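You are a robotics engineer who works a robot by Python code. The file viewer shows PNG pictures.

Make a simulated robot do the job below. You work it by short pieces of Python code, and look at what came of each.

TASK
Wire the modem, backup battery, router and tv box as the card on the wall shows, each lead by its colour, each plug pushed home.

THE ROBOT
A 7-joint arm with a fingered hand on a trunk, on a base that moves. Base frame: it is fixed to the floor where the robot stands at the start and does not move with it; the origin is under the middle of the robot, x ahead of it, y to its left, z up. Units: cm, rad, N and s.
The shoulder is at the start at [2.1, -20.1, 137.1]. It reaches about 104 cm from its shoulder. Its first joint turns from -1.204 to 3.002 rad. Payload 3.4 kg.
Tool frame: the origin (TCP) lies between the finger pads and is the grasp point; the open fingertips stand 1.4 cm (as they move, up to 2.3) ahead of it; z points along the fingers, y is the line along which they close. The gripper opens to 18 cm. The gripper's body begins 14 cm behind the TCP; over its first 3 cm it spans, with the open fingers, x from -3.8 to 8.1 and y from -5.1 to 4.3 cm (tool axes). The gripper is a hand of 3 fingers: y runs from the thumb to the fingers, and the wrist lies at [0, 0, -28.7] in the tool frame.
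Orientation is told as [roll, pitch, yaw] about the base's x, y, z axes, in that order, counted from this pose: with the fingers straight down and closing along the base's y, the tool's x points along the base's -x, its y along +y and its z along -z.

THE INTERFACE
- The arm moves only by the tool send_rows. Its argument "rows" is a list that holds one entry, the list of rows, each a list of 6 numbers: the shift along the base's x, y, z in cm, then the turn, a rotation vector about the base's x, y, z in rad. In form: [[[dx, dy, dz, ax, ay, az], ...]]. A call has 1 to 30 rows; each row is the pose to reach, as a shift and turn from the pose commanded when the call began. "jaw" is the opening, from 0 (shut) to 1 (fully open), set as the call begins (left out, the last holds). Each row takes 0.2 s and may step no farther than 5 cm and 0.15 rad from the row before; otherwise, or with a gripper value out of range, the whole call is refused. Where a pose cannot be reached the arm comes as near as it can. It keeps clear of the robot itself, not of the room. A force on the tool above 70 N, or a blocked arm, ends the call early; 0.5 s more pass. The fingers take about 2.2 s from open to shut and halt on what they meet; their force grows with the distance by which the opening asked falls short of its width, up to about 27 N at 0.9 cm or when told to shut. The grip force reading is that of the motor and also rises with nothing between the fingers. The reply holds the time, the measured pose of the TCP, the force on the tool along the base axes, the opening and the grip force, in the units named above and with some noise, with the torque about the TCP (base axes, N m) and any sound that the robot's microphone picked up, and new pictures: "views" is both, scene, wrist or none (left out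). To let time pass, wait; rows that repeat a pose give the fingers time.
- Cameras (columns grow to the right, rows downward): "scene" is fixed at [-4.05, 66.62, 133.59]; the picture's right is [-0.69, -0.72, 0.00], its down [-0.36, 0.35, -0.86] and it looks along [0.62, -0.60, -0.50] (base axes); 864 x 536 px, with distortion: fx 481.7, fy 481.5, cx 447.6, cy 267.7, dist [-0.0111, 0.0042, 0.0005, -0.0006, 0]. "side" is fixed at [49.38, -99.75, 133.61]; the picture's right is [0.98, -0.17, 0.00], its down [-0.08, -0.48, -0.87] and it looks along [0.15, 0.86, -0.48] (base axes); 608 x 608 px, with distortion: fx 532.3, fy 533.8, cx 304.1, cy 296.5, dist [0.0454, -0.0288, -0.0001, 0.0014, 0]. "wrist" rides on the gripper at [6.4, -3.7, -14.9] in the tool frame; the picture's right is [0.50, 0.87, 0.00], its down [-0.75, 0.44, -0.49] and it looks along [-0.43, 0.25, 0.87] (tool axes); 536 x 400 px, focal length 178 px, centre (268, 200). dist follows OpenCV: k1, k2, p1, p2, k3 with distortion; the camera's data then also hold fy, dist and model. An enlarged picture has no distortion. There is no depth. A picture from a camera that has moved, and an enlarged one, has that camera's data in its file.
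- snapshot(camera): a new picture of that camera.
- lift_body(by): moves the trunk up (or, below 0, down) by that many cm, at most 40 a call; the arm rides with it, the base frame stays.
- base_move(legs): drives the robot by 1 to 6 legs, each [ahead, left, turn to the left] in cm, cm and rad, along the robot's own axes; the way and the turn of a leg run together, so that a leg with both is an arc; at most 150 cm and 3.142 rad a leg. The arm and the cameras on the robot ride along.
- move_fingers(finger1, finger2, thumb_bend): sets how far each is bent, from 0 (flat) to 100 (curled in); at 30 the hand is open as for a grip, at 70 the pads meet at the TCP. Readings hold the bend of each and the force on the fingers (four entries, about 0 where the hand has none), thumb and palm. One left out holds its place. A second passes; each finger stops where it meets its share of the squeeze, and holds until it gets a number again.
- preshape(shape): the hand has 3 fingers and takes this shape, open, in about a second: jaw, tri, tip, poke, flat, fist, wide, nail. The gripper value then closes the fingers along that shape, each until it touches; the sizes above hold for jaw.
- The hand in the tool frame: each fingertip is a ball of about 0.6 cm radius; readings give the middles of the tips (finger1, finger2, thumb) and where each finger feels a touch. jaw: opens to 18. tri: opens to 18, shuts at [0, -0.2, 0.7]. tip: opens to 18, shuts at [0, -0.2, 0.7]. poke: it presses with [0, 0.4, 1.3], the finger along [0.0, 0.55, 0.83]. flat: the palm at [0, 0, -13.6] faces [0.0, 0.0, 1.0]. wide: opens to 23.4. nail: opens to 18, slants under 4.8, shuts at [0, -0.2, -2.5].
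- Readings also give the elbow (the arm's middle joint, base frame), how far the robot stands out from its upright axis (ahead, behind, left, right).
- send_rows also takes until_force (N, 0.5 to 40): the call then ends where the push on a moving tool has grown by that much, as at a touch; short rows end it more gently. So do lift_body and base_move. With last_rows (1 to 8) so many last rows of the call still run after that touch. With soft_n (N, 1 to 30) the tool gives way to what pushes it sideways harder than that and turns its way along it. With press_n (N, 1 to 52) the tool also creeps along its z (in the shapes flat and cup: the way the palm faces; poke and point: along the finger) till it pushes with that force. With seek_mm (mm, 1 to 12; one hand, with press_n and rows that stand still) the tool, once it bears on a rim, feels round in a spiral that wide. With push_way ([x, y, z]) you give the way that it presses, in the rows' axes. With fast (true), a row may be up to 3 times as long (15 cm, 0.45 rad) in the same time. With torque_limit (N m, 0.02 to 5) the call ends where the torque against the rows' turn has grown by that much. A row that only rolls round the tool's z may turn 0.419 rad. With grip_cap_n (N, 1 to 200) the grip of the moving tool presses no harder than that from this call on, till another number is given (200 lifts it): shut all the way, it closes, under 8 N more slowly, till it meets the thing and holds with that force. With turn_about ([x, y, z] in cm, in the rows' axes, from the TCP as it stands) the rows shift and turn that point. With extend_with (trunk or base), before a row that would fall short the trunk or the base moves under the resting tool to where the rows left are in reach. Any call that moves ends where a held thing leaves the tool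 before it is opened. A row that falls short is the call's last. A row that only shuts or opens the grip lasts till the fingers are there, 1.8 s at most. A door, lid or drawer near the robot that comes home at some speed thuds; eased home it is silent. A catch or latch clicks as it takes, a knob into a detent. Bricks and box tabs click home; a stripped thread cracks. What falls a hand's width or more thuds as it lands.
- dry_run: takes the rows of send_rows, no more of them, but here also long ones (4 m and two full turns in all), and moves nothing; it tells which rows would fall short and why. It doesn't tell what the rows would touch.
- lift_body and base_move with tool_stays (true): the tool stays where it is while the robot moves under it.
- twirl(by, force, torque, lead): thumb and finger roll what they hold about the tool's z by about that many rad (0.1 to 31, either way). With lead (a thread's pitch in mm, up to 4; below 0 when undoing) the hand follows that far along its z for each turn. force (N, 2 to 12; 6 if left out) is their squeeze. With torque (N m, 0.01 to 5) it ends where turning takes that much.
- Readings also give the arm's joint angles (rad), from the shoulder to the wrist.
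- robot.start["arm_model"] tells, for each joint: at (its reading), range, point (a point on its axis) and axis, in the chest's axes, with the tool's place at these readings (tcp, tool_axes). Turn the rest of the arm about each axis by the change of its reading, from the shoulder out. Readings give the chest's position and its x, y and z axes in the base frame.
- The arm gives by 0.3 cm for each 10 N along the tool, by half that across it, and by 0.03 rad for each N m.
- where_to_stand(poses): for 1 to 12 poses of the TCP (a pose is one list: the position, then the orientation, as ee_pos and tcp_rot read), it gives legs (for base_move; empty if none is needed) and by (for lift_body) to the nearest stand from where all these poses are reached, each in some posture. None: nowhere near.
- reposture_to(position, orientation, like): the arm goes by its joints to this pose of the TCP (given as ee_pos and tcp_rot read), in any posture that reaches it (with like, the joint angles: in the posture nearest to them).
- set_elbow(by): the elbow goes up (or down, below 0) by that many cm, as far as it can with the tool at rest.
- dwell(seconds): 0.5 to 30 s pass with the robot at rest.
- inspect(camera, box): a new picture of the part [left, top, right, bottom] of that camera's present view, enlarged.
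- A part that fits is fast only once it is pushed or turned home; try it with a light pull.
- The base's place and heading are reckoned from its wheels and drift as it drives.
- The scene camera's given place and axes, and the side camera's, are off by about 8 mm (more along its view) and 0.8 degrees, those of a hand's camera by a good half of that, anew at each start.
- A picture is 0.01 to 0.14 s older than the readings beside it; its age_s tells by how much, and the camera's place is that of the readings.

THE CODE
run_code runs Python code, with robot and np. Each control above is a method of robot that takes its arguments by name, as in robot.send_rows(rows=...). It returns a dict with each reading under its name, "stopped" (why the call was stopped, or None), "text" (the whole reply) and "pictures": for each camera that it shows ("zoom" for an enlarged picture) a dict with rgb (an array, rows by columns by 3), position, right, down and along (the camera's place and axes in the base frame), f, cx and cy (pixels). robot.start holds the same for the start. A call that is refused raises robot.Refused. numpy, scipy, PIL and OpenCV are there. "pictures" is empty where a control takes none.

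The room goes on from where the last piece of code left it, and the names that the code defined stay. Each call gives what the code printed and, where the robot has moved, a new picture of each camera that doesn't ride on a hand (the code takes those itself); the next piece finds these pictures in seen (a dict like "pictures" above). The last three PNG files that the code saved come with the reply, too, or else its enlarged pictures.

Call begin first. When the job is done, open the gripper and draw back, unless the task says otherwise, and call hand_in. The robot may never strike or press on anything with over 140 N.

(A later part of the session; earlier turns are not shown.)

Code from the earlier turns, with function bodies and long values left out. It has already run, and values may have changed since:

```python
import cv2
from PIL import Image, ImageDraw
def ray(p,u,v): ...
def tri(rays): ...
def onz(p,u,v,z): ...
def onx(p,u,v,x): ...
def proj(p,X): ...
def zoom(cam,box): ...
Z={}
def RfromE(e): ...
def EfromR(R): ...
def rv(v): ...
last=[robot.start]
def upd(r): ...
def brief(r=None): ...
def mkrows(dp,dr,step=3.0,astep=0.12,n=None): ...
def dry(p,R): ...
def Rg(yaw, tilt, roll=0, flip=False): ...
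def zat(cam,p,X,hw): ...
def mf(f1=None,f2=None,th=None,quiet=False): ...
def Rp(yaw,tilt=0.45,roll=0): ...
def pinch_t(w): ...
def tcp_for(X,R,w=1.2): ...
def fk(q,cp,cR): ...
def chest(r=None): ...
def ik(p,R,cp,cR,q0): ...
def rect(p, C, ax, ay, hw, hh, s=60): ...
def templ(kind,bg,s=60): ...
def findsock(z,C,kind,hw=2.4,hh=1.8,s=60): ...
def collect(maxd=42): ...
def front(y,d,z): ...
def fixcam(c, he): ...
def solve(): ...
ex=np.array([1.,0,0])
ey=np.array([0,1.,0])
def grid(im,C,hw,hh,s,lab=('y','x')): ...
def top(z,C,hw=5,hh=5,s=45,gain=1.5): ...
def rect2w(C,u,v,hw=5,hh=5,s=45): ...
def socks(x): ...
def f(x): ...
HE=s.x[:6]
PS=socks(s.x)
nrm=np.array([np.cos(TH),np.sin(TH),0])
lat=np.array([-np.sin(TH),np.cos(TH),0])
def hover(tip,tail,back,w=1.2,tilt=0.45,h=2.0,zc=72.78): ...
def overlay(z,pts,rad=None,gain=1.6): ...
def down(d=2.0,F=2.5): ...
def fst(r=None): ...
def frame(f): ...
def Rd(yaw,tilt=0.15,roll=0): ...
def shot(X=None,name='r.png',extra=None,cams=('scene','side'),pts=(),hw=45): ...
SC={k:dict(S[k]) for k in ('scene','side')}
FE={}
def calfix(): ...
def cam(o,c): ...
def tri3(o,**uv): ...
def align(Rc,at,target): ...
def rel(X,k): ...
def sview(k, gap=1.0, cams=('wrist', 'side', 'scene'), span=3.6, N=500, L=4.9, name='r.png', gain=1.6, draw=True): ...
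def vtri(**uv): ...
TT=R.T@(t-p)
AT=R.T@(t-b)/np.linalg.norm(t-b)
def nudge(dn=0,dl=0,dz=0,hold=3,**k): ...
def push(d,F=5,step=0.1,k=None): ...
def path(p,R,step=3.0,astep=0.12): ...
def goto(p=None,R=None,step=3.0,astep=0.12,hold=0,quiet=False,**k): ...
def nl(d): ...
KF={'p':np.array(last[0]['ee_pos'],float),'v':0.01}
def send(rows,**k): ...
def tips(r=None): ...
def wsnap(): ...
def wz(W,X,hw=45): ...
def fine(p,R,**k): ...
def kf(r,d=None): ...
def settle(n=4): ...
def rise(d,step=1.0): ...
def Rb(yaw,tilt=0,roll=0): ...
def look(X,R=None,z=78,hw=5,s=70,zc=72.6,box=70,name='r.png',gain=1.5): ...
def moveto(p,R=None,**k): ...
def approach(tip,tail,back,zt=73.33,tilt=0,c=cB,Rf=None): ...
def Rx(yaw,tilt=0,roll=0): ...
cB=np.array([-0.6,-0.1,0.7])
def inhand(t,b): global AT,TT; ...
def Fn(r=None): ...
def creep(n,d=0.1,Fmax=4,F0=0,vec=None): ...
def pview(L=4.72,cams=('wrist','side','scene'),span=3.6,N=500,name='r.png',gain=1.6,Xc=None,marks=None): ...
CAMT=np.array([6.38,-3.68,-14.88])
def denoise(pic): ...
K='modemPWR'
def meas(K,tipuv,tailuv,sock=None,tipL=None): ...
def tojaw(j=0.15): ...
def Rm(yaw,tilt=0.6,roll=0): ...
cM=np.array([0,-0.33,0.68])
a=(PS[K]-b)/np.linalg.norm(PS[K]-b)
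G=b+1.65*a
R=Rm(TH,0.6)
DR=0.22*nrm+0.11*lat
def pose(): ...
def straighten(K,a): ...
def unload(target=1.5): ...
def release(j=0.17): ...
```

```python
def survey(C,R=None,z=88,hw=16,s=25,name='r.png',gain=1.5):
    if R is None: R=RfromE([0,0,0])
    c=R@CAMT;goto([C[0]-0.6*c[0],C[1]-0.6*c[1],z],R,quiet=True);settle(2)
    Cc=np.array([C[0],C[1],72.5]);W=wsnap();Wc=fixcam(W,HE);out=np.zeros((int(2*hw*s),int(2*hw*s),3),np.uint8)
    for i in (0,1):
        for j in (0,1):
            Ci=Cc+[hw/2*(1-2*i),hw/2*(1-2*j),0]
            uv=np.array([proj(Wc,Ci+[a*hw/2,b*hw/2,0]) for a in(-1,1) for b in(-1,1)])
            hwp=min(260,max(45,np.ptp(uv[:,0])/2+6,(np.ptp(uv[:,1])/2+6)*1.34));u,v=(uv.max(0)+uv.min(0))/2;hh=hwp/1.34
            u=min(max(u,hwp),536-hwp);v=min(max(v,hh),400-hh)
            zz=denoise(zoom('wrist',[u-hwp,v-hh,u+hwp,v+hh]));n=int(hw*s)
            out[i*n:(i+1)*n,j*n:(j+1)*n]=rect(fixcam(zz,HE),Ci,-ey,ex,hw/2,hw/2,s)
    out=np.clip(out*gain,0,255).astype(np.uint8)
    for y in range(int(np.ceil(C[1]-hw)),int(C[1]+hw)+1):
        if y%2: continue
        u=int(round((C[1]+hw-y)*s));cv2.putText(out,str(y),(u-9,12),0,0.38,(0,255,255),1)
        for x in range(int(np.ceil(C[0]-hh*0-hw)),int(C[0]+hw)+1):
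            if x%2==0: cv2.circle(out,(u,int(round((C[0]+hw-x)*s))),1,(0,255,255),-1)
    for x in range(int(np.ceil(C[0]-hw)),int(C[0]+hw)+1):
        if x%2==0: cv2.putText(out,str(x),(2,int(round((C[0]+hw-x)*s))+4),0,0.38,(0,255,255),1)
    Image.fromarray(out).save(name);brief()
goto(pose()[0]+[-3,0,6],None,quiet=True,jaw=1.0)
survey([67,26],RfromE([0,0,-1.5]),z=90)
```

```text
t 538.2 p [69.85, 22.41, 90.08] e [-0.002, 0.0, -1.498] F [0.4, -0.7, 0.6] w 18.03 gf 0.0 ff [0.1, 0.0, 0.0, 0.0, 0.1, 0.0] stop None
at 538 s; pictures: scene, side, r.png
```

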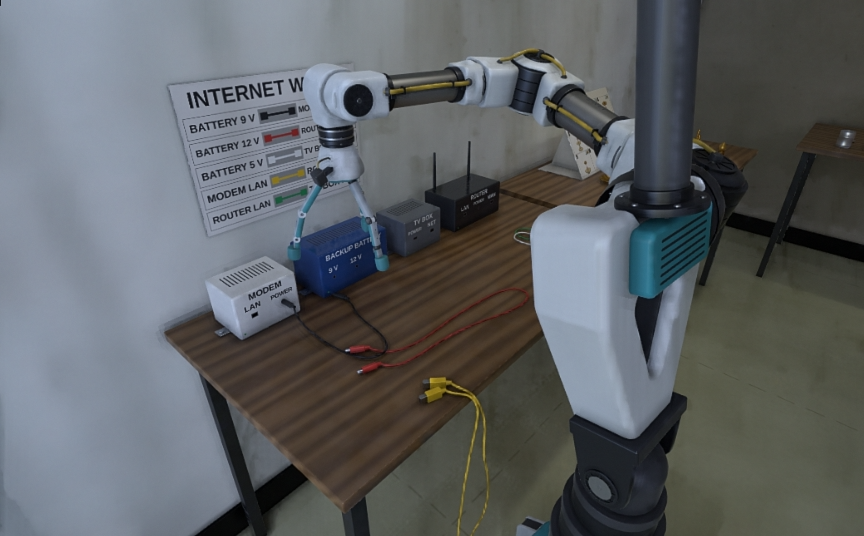

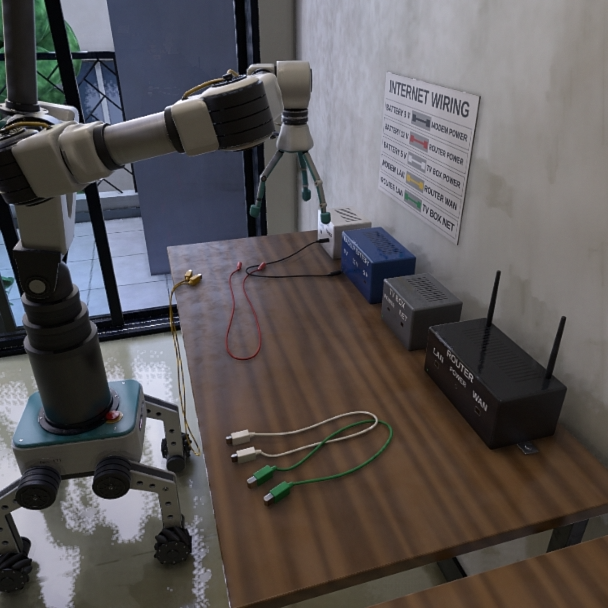

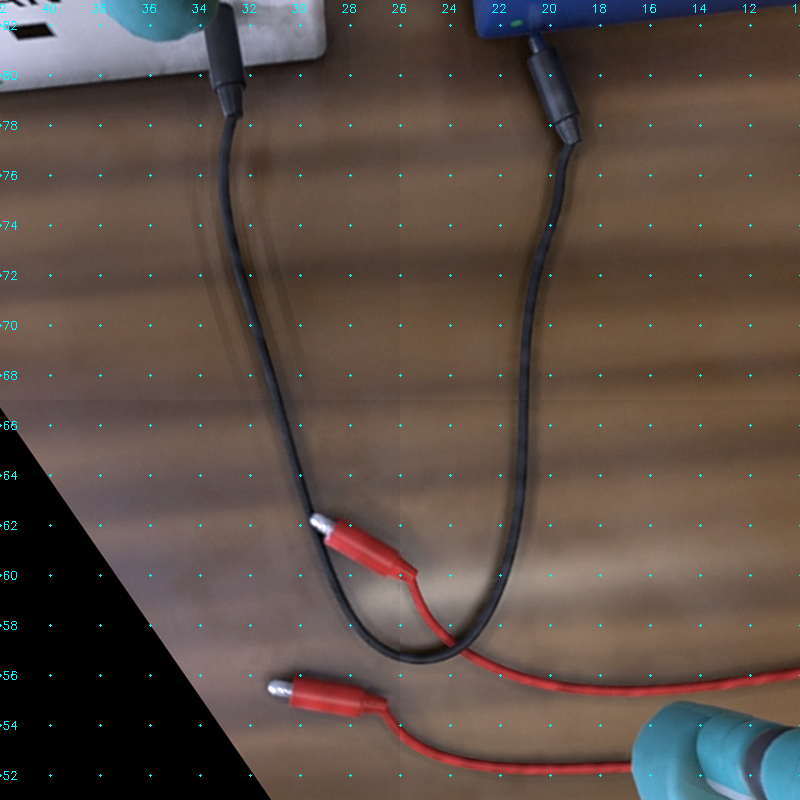

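```python
send([[0]*6]*2,jaw=0.11,grip_cap_n=8)
R=Rm(-0.1,0.0);G=np.array([75.0,19.7,72.6]);p=G-R@np.array([0,-0.2,0.7]);p[2]=73.38
moveto(p+[-1,0,9],R);settle(2);moveto(p+[0,0,0.6],R,step=1);moveto(p,R,step=0.3);fst()
r=send([[0]*6]*4,jaw=0.0,grip_cap_n=8);fst()
o=shot(G+[1.5,0,0],hw=55)
```

```text
t 544.1 p [74.43, 20.08, 82.47] e [-0.002, 0.005, -0.104] F [0.4, -0.2, -1.3] w 1.93 gf 0.1 ff [0.0, 0.0, 0.1, 0.1, 0.1, 0.0] stop None
t 547.5 p [75.12, 19.88, 74.05] e [0.0, -0.002, -0.102] F [0.4, 0.3, 0.2] w 1.93 gf 0.1 ff [0.0, 0.0, 0.0, 0.1, 0.1, 0.0] stop None
t 548.7 p [75.08, 20.04, 73.34] e [-0.001, -0.002, -0.102] F [-0.5, -1.0, 2.7] w 1.96 gf 0.1 ff [0.1, 0.3, 0.0, 0.1, 2.6, 0.0] stop None
   [66.0, 66.0, 66.0] [[1.35, 0.81, 0.71], [-1.48, 0.79, 0.76], [-0.02, -1.72, 0.73]] [0.1, 0.3, 0.0, 0.1, 2.6, 0.0] [None, None, [-0.09, -1.9, 1.6]] F [-0.5, -1.0, 2.7] [75.08, 20.04, 73.34]
   [69.0, 69.0, 70.0] [[0.69, 0.42, 0.9], [-0.57, 0.4, 0.9], [0.02, -0.69, 0.91]] [0.7, 2.1, 0.0, 0.0, 3.1, 0.0] [[0.6, 0.31, 1.56], [-0.63, 0.3, 1.67], [-0.02, -0.68, 1.47]] F [-1.3, -1.5, 6.9] [75.33, 20.1, 73.63]
at 551 s; pictures: scene, side, r.png
```

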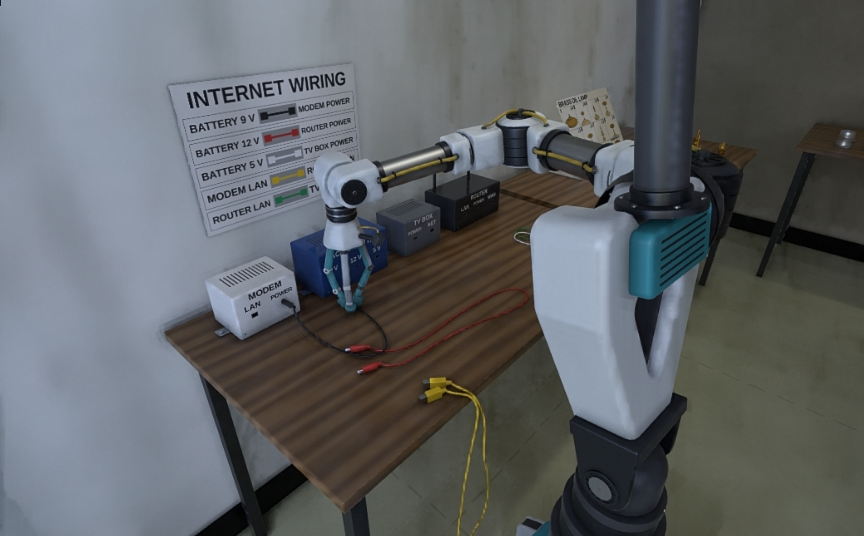

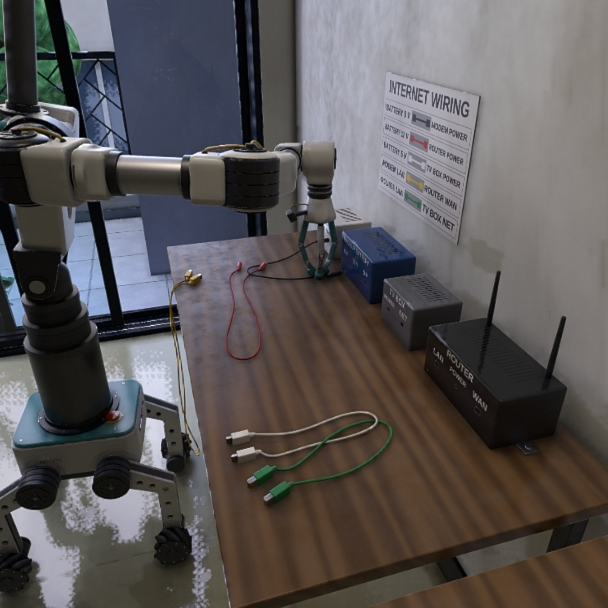

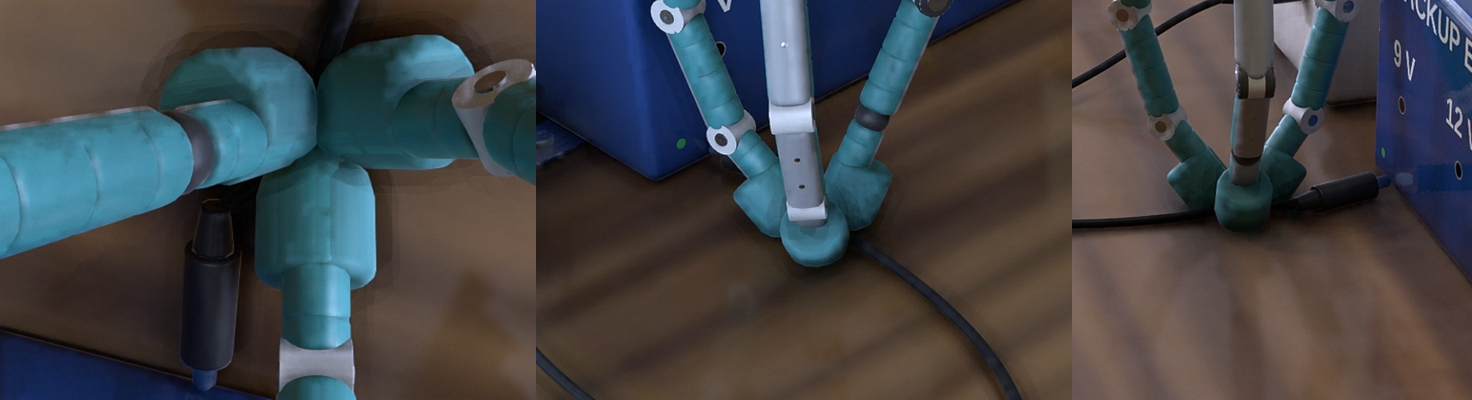

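```python
send([[0,0,0.08,0,0,0]]*2);fst()
for i in range(2):
    r=send(mkrows([-3.5,-0.5,0],[0,0,0],step=0.5));fst();print(r['stopped'])
o=shot(pose()[0]+[2,0,-1],hw=70)
```

```text
[69.0, 69.0, 70.0] [[0.63, 0.43, 0.89], [-0.59, 0.54, 0.92], [0.06, -0.48, 0.84]] [0.0, 1.6, 0.1, 0.0, 4.4, 0.0] [None, [-0.55, 0.23, 1.33], [0.09, -0.35, 1.27]] F [0.5, -2.0, 4.8] [75.16, 20.0, 73.67]
   [69.0, 69.0, 70.0] [[0.63, 0.43, 0.89], [-0.59, 0.54, 0.92], [-0.01, -0.45, 0.91]] [0.0, 1.9, 0.0, 0.0, 0.0, 0.0] [None, [-0.62, 0.2, 1.39], None] F [1.2, 1.2, 2.3] [71.71, 19.45, 73.65]
None
   [69.0, 69.0, 70.0] [[0.63, 0.43, 0.89], [-0.59, 0.54, 0.92], [-0.01, -0.45, 0.91]] [0.0, 2.9, 0.0, 0.1, 0.1, 0.0] [None, [-0.62, 0.26, 1.47], None] F [1.9, 0.0, 4.2] [68.18, 19.16, 73.64]
None
at 556 s; pictures: scene, side, r.png
```

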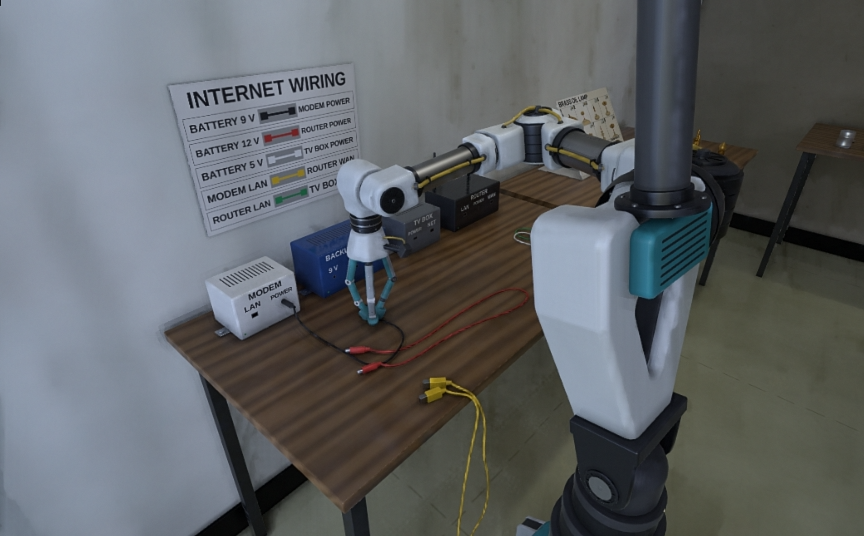

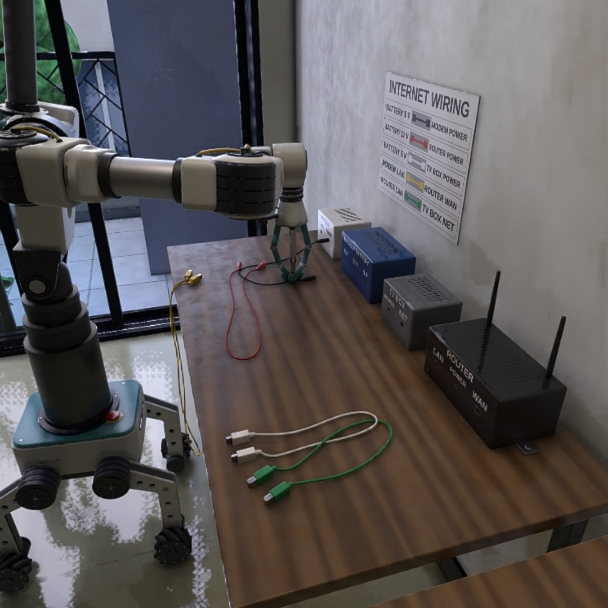

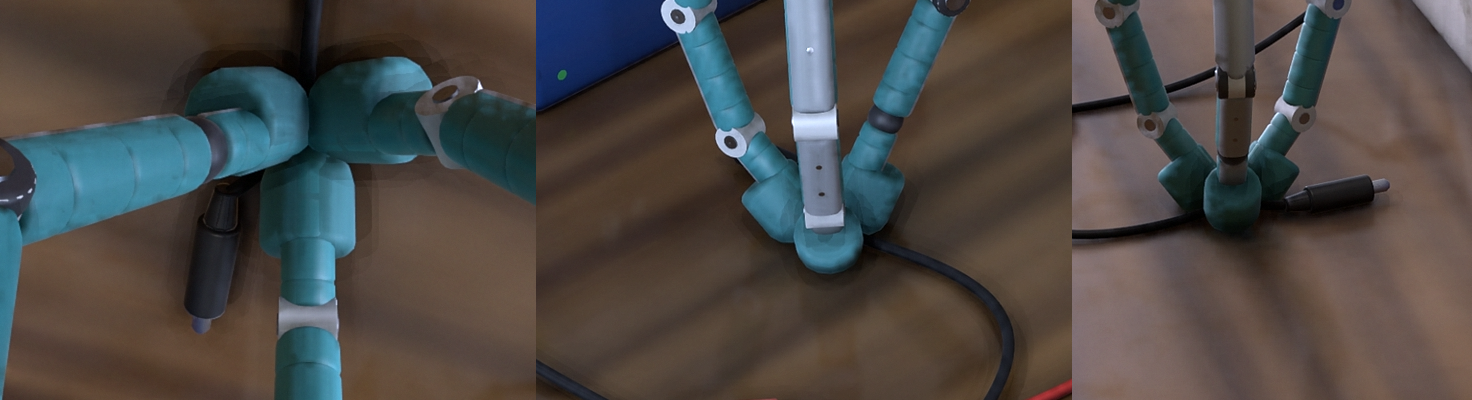

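```python
rise(0.3,0.3);send([[0]*6]*3,jaw=0.15,grip_cap_n=6);rise(8,2)
def topinch(f2=63.5,th=65):
    send([[0]*6],grip_cap_n=6)
    mf(100,55,55,quiet=True);mf(100,None,None,quiet=True);mf(100,None,None,quiet=True);mf(100,f2,th,quiet=True);fst()
topinch()
zz,C,im=look([71.5,19],Rb(0.1))
```

```text
[92.0, 63.0, 64.0] [[-3.8, -2.2, -4.23], [-1.87, 1.06, 0.81], [0.03, -2.16, 0.81]] [0.0, 0.1, 0.0, 0.0, 0.0, 0.0] None F [0.4, 0.0, 0.1] [68.29, 19.0, 81.75]
t 573.9 p [69.13, 13.98, 78.1] e [0.0, -0.002, -2.547] F [0.4, -0.3, -0.5] w 7.07 gf 0.1 ff [0.0, 0.0, 0.0, 0.0, 0.0, 0.1] stop None
at 574 s; pictures: scene, side, r.png
```

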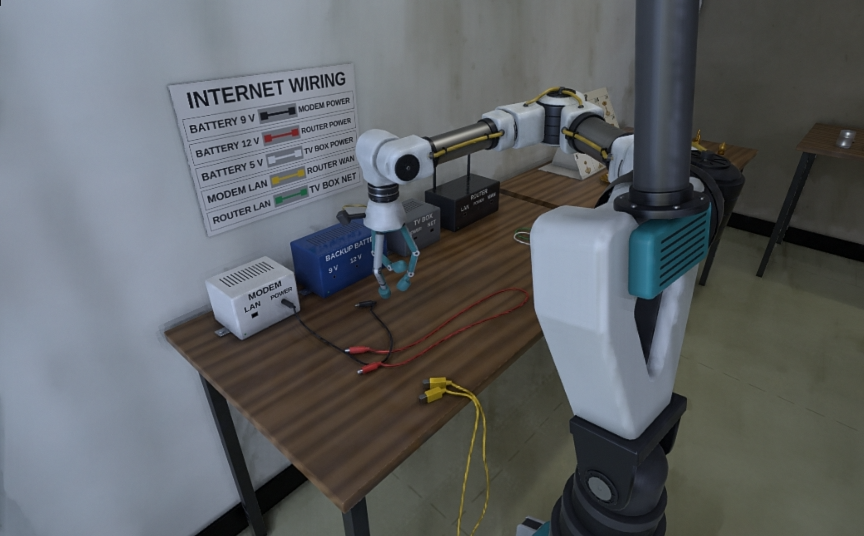

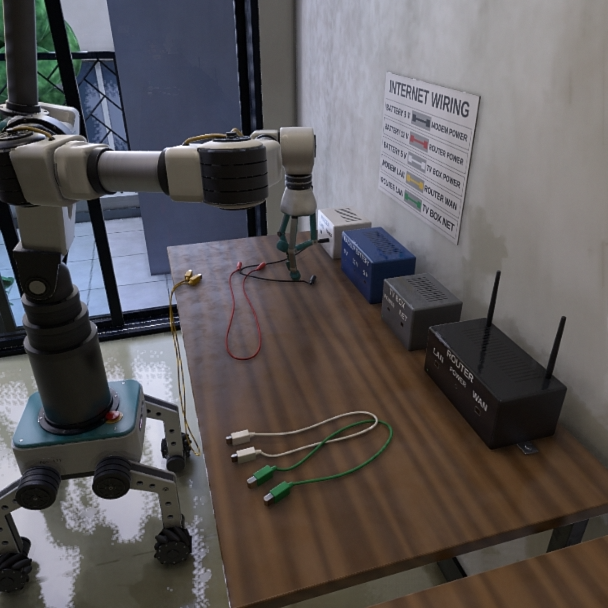

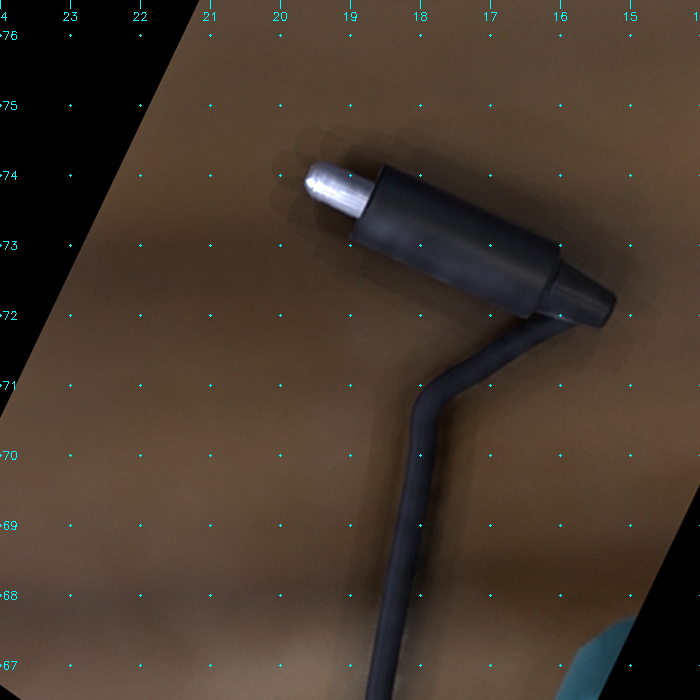

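```python
G,R,p=approach((73.98,19.65),(72.07,15.3),1.7,zt=73.47,c=cB);fst()
mf(None,71,70,quiet=True);fst();upd(robot.dwell(seconds=1));fst()
rise(1.5,0.3);fst()
R=Rb(-0.1);moveto(np.array([74,17.5,74.3])-R@cB,R,step=0.7,astep=0.1);fst()
p=pose()[0];p[2]=73.52;moveto(p,None,step=0.3);fst()
mf(None,63.5,65,quiet=True);rise(4)
zz,C,im=look([73,17.5],Rb(0.0))
```

```text
t 579.5 p [73.58, 18.83, 73.61] e [0.003, 0.0, -1.5] F [-0.9, -0.3, -0.7] w 7.07 gf 0.5 ff [0.0, 0.3, 0.1, 0.0, 0.0, 0.1] stop None
   [100.0, 63.0, 64.0] [[-3.83, -2.19, -7.0], [-1.87, 1.06, 0.81], [0.01, -1.82, 0.66]] [0.0, 0.3, 0.1, 0.0, 0.0, 0.1] [None, [-1.98, 1.0, 1.57], None] F [-0.9, -0.3, -0.7] [73.58, 18.83, 73.61]
   [100.0, 68.0, 69.0] [[-3.83, -2.19, -7.0], [-0.81, 0.72, 0.79], [-0.02, -1.12, 0.79]] [0.0, 3.9, 0.1, 0.1, 5.3, 0.0] [None, [-0.74, 0.31, 0.85], [-0.09, -0.82, 0.99]] F [-0.2, 0.2, 2.4] [73.5, 18.82, 73.64]
   [100.0, 68.0, 69.0] [[-3.83, -2.19, -7.0], [-0.81, 0.72, 0.79], [-0.02, -1.12, 0.79]] [0.0, 4.4, 0.1, 0.0, 5.8, 0.1] [None, [-0.83, 0.23, 0.9], [-0.14, -0.75, 0.94]] F [-1.5, 0.2, 1.9] [73.5, 18.82, 73.64]
   [100.0, 67.0, 69.0] [[-3.83, -2.19, -7.0], [-0.99, 0.73, 0.77], [-0.02, -1.12, 0.79]] [0.1, 4.3, 0.0, 0.1, 4.2, 0.1] [None, [-0.81, 0.3, 0.92], [-0.19, -0.7, 0.92]] F [0.5, -0.2, 0.5] [73.58, 18.86, 75.08]
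t 586.4 p [74.81, 17.8, 74.94] e [-0.005, -0.003, -2.746] F [0.8, 1.3, 0.4] w 7.22 gf 3.8 ff [0.0, 4.4, 0.0, 0.0, 4.3, 0.0] stop None
   [100.0, 67.0, 69.0] [[-3.83, -2.19, -7.0], [-0.99, 0.73, 0.77], [-0.02, -1.12, 0.79]] [0.0, 4.4, 0.0, 0.0, 4.3, 0.0] [None, [-0.83, 0.29, 0.97], [-0.23, -0.73, 0.86]] F [0.8, 1.3, 0.4] [74.81, 17.8, 74.94]
t 587.8 p [75.0, 17.74, 73.54] e [-0.005, -0.002, -2.746] F [0.1, -0.4, 0.8] w 7.22 gf 4.2 ff [0.0, 4.5, 0.1, 0.0, 4.4, 0.0] stop None
   [100.0, 67.0, 69.0] [[-3.83, -2.19, -7.0], [-0.99, 0.73, 0.77], [-0.02, -1.12, 0.79]] [0.0, 4.5, 0.1, 0.0, 4.4, 0.0] [None, [-0.82, 0.32, 0.85], [-0.24, -0.71, 0.97]] F [0.1, -0.4, 0.8] [75.0, 17.74, 73.54]
t 594.5 p [69.99, 12.67, 78.01] e [0.002, -0.007, -2.655] F [0.5, 0.1, -0.5] w 7.14 gf 0.0 ff [0.0, 0.1, 0.0, 0.1, 0.0, 0.1] stop None
at 595 s; pictures: scene, side, r.png
```

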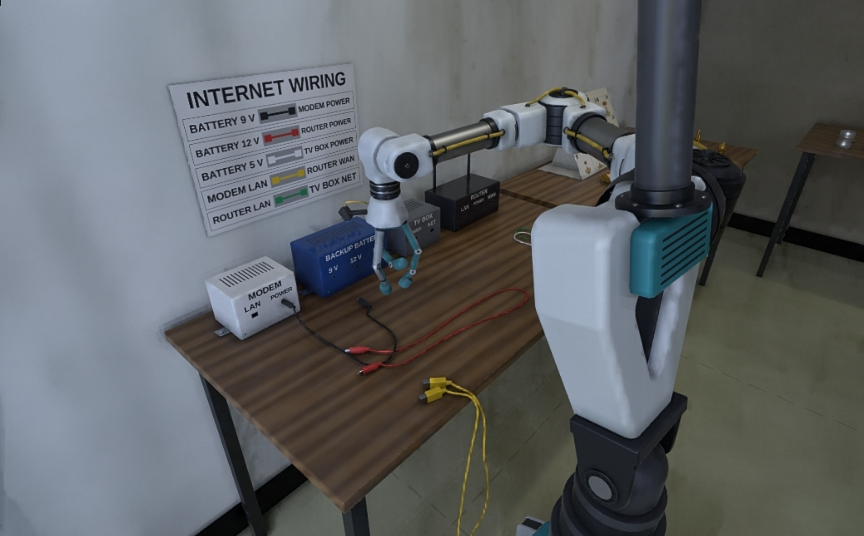

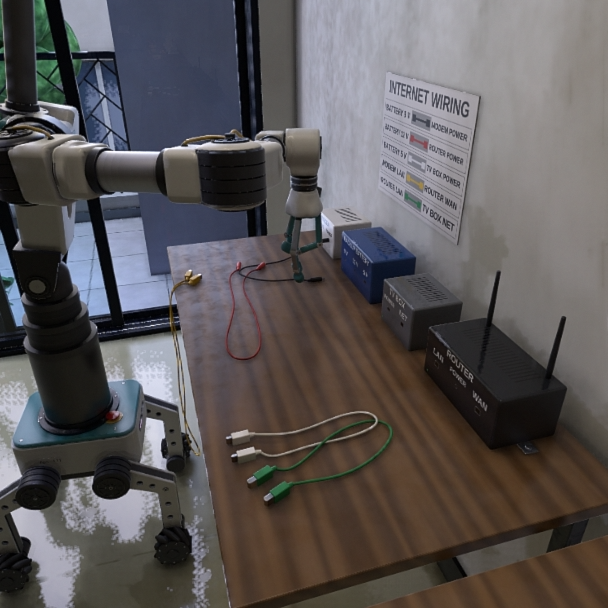

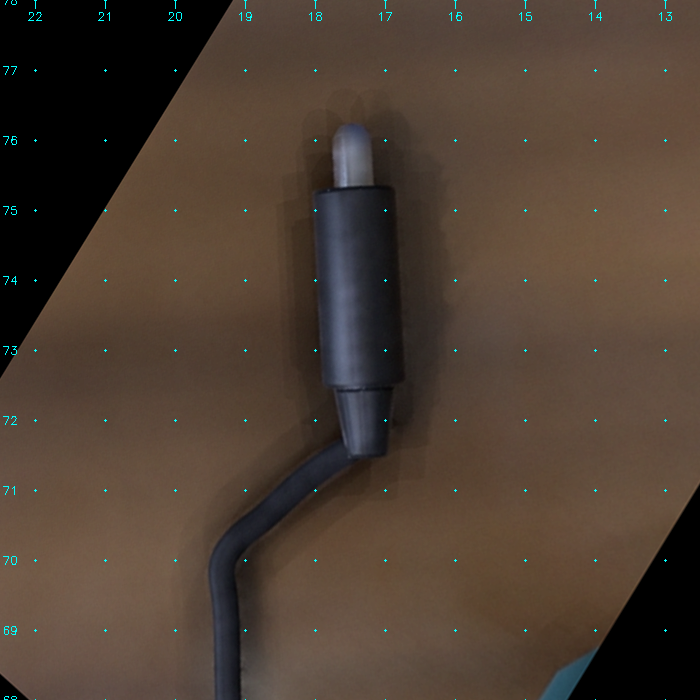

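```python
def pick(tip,tail,back=2.7,zt=73.47,c=None,nums=(71,70),w2=72,cap2=12):
    global TT,AT
    c=cB if c is None else c
    G,R,p=approach(tip,tail,back,zt=zt,c=c);fst()
    mf(None,*nums,quiet=True);fst();upd(robot.dwell(seconds=1));fst()
    rise(1.0,0.25);fst()
    send([[0]*6]*2,grip_cap_n=cap2);mf(None,w2,None,quiet=True);upd(robot.dwell(seconds=1));fst()
    AT=np.array([0.89,0.45,0.0]);TT=c+back*AT+[0,0,0.28]
pick((76.25,17.5),(71.5,17.28))
K='b9';RI=align(pose()[1],AT,nrm)
rise(3.5);moveto(PS[K]-2.8*nrm-RI@TT,RI,step=1);settle(2);sview(K,2.8,L=4.75,span=4.2)
```

```text
t 599.2 p [74.5, 17.65, 73.53] e [0.002, -0.001, -2.606] F [-0.2, -0.3, 0.8] w 7.14 gf 0.1 ff [0.0, 0.0, 0.0, 0.0, 0.0, 0.0] stop None
   [100.0, 63.0, 65.0] [[-3.83, -2.19, -7.0], [-1.92, 1.11, 0.79], [-0.08, -1.77, 0.78]] [0.0, 0.0, 0.0, 0.0, 0.0, 0.0] None F [-0.2, -0.3, 0.8] [74.5, 17.65, 73.53]
   [100.0, 66.0, 70.0] [[-3.83, -2.19, -7.0], [-1.24, 0.85, 0.82], [-0.04, -0.81, 0.85]] [0.0, 3.3, 0.1, 0.0, 3.5, 0.1] [None, [-1.02, 0.56, 0.99], [-0.19, -0.32, 0.85]] F [-0.8, -0.3, -0.2] [74.48, 17.66, 73.55]
   [100.0, 66.0, 70.0] [[-3.83, -2.19, -7.0], [-1.19, 1.02, 0.85], [0.01, -0.72, 0.83]] [0.1, 4.8, 0.0, 0.0, 4.1, 0.0] [None, [-0.97, 0.59, 1.02], [-0.21, -0.29, 0.76]] F [-0.6, 0.1, 1.6] [74.49, 17.65, 73.55]
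   [100.0, 66.0, 70.0] [[-3.83, -2.19, -7.0], [-1.19, 1.02, 0.85], [-0.02, -0.57, 0.75]] [0.1, 3.7, 0.0, 0.1, 3.7, 0.0] [None, [-1.04, 0.55, 0.93], [-0.23, -0.31, 0.89]] F [0.2, 0.3, -0.8] [74.38, 17.8, 74.54]
   [100.0, 68.0, 69.0] [[-3.83, -2.19, -7.0], [-0.9, 0.8, 0.72], [-0.06, -0.93, 0.73]] [0.0, 5.4, 0.0, 0.0, 5.3, 0.1] [None, [-0.8, 0.43, 0.77], [-0.09, -0.59, 0.74]] F [-0.1, 0.4, 0.2] [74.38, 17.81, 74.55]
t 608.3 p [77.2, 19.35, 77.55] e [0.002, -0.004, -2.56] F [-0.4, -0.1, -0.7] w 7.18 gf 6.1 ff [0.1, 5.5, 0.0, 0.0, 5.1, 0.0] stop None
wrist socket seen at [-0.   -0.32 -0.8 ] 0.51 False
side socket seen at [ 0.   -0.08  0.02] 0.84 True
scene socket seen at [ 0.    0.03 -0.01] 0.38 False
at 610 s; pictures: scene, side, r.png
```

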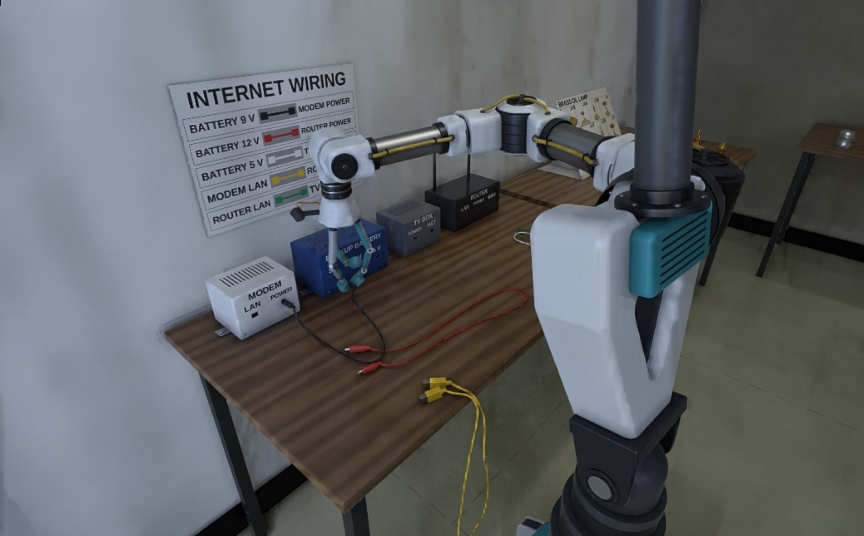

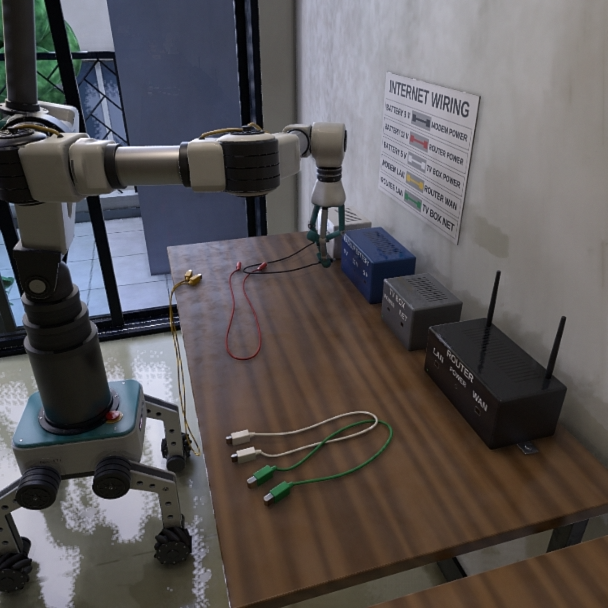

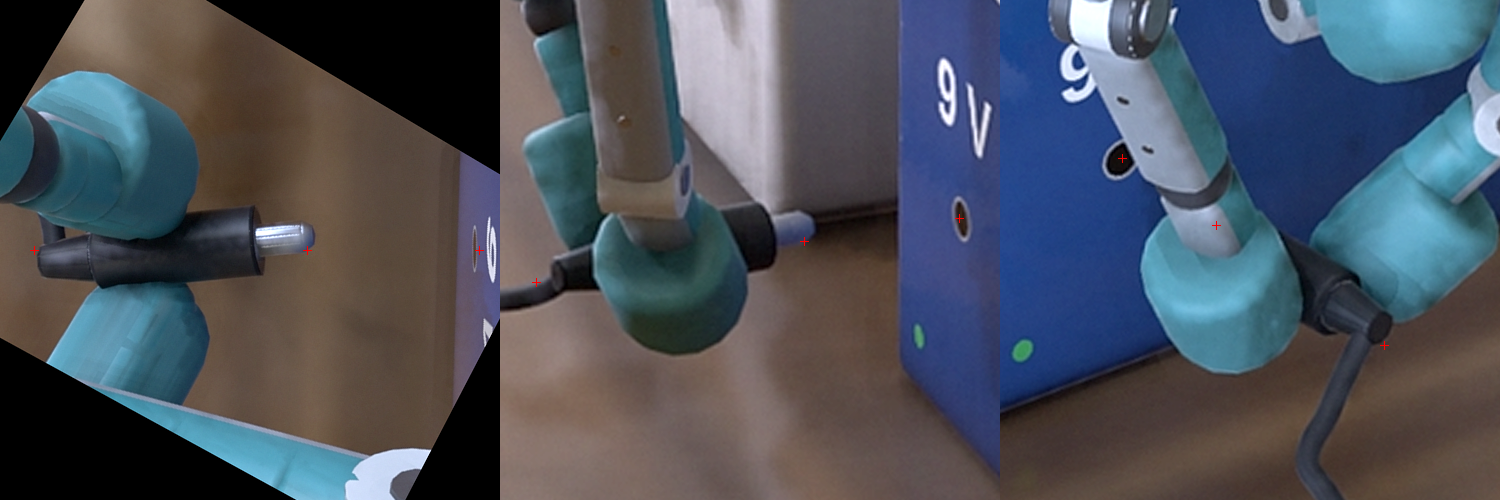

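```python
t,b=meas(K,dict(wrist=(315,236),side=(816,226)),dict(wrist=(38,261),side=(553,273),scene=(1379,329)),dict(wrist=(475,248),side=(962,219)))
RI=align(pose()[1],AT,nrm);moveto(PS[K]-2.0*nrm-RI@TT,RI,step=0.3,hold=1)
sview(K,2.0,L=4.75,span=4.2)
```

```text
tip [-2.56  0.27  0.15] [0.02, 0.02] tail [-7.34 -0.11  0.2 ] [0.05, 0.0, 0.05] yaw,pitch deg [ 4.52 -0.57]
tip [2.14 0.99 0.82] dir [0.92 0.38 0.01] len 4.79
t 611.2 p [77.67, 19.34, 77.54] e [0.003, 0.006, -2.64] F [0.5, 0.5, -0.2] w 7.18 gf 5.5 ff [0.1, 5.4, 0.1, 0.0, 5.3, 0.1] stop None
wrist socket seen at [-0.    0.02  0.09] 0.48 False
side socket seen at [ 0.   -0.09  0.03] 0.82 True
scene socket seen at [-0.   -0.02  0.41] 0.13 False
at 612 s; pictures: scene, side, r.png
```

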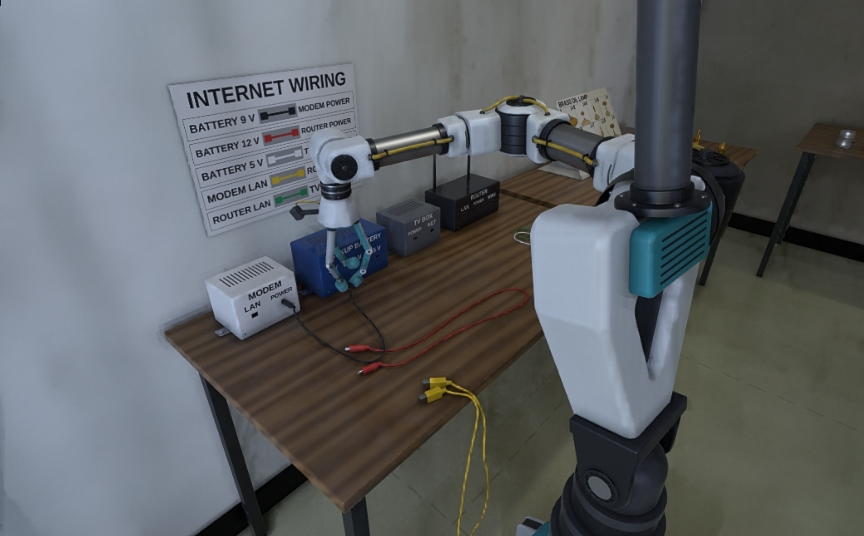

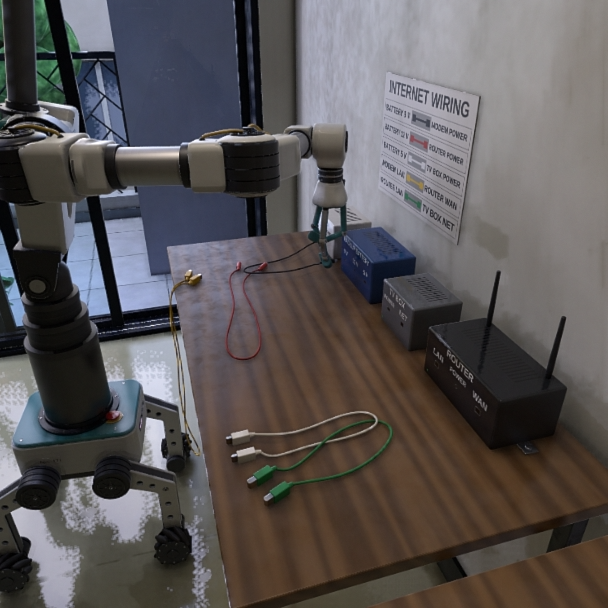

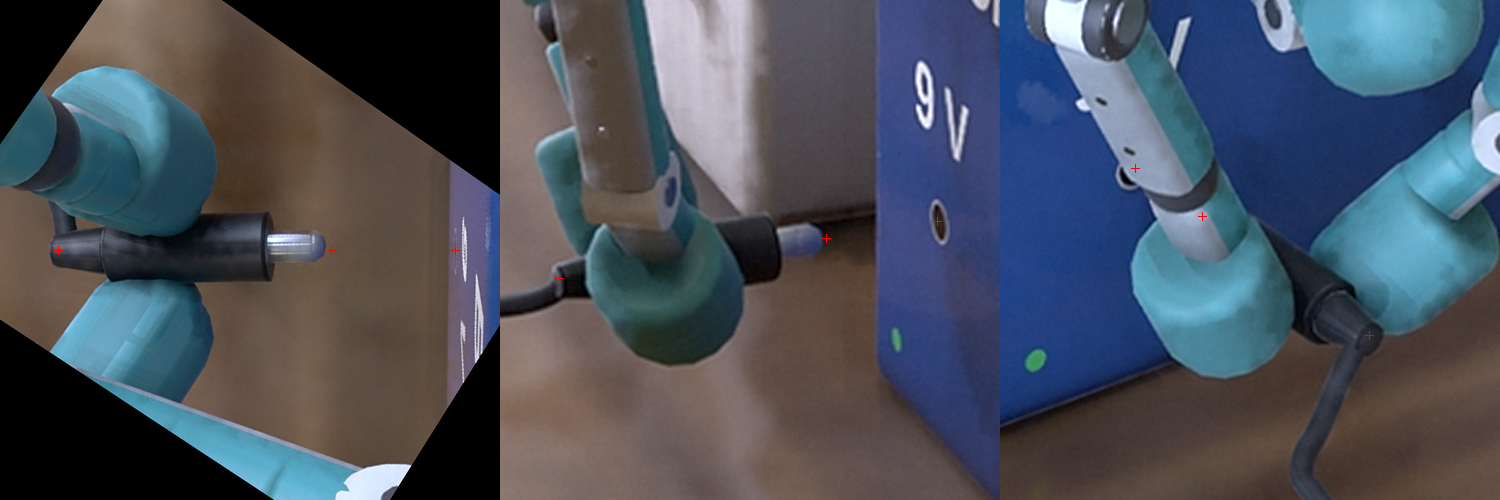

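```python
t,b=meas(K,dict(wrist=(326,246),side=(822,239)),dict(wrist=(51,250),side=(555,279),scene=(1370,335)),dict(wrist=(456,250),side=(940,222)))
e=rel(t,K);nudge(-e[0]-0.3,-e[1],-e[2])
creep(11,0.1,4.3);sview(K,-0.5,L=4.75,draw=False)
```

```text
tip [-2.11  0.06 -0.02] [0.0, 0.0] tail [-6.87  0.03  0.04] [0.02, 0.03, 0.03] yaw,pitch deg [ 0.47 -0.71]
tip [2.08 0.89 0.85] dir [0.93 0.38 0.02] len 4.76
t 613.9 p [79.53, 19.34, 77.53] e [0.007, 0.012, -2.639] F [-3.0, -0.6, 3.1] w 7.29 gf 8.0 ff [3.5, 6.2, 0.0, 0.1, 6.1, 0.0] stop None
0.1 F [-2.8  -0.44  3.64] [[-1.03, 0.88, 0.69], [0.04, -0.71, 0.82]] [4.3, 6.5, 6.1]  
wrist socket seen at [-0.   -0.27  0.02] 0.07 False
side socket seen at [-0.   -0.08  0.02] 0.59 False
scene socket seen at [ 0.   -0.07  0.5 ] 0.17 False
at 615 s; pictures: scene, side, r.png
```

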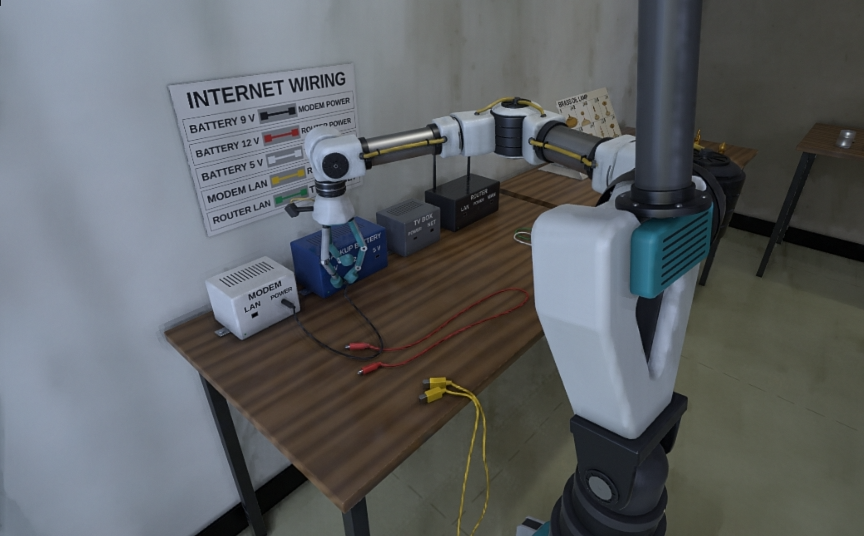

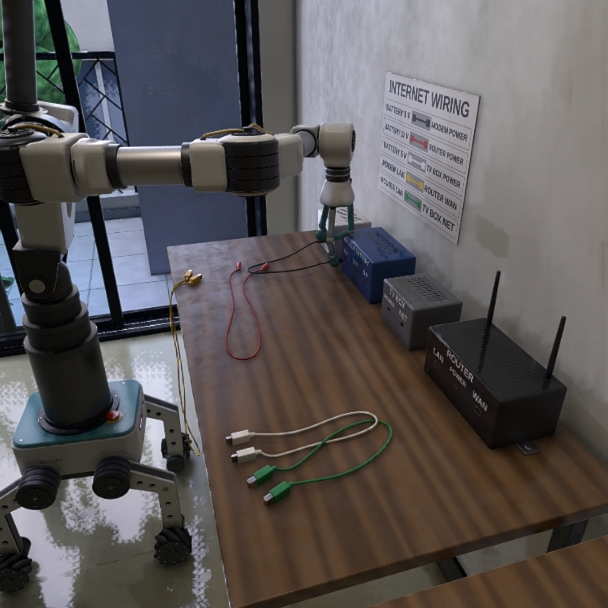

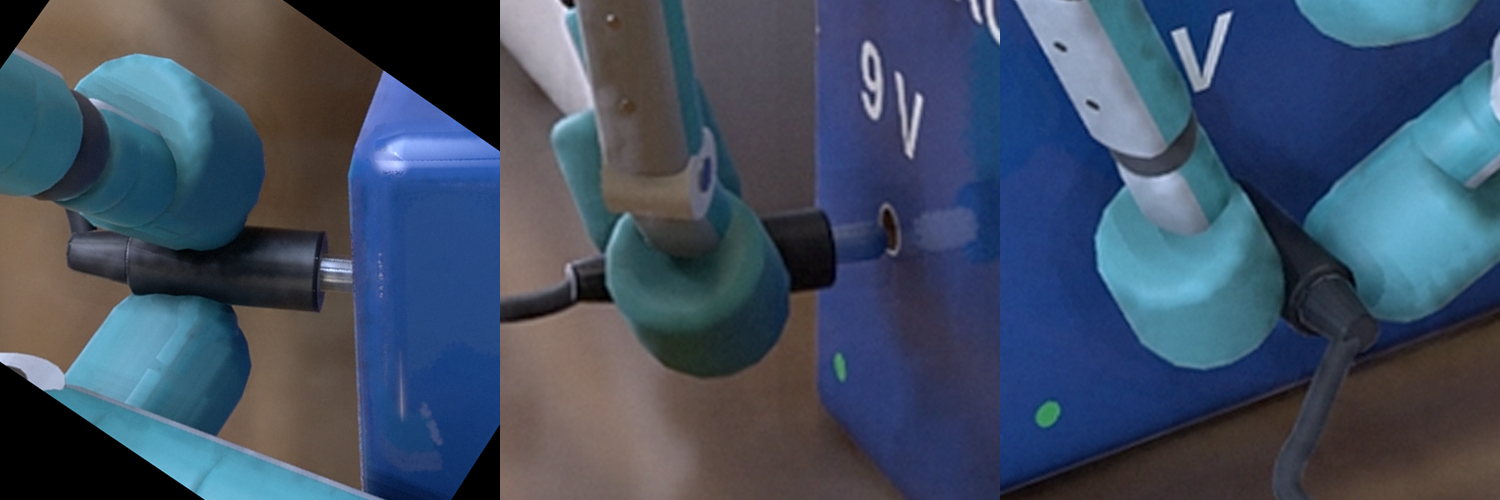

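```python
fst()
z1=zat('side',SC['side'],PS[K]+[-1.5,0,4.5],55)
send(mkrows(-2.5*nrm,[0,0,0],step=0.25));fst()
def onface(z,c,u,v):
    a,d=ray(fixcam(z,FE[c]),u,v);return a+d*((PS['b9']-a)@nrm)/(d@nrm)
for nm,zk,u,v in [('modem','sA',185,365),('battery','sA',503,213),('tv','sB',289,365),('router','sB',494,275)]:
    print(nm,onface(Z[zk],'scene',u,v))
z2=zat('side',SC['side'],PS[K]+[-1.5,0,4.5],55)
Image.fromarray(np.clip(np.hstack([z1['rgb'],z2['rgb']])*1.4,0,255).astype(np.uint8)).save('r.png')
```

```text
[99.0, 67.0, 70.0] [[-3.73, -2.14, -6.93], [-1.03, 0.88, 0.69], [0.04, -0.71, 0.82]] [4.2, 6.5, 0.2, 0.1, 6.0, 0.0] [[2.38, 1.26, -5.32], [-0.84, 0.61, 0.89], [-0.18, -0.39, 0.87]] F [-2.6, -0.3, 3.3] [79.5, 19.45, 77.66]
   [100.0, 67.0, 69.0] [[-3.78, -2.12, -6.98], [-0.89, 0.94, 0.7], [-0.06, -0.81, 0.66]] [0.0, 6.2, 0.0, 0.1, 5.7, 0.1] [None, [-0.87, 0.57, 0.76], [-0.19, -0.43, 0.88]] F [0.0, 0.2, -0.4] [77.19, 19.14, 77.48]
modem [79.41 42.4  82.16]
battery [81.54 22.82 82.92]
tv [84.38 -3.16 82.01]
router [ 86.49 -22.55  81.98]
at 618 s; pictures: scene, side, r.png
```

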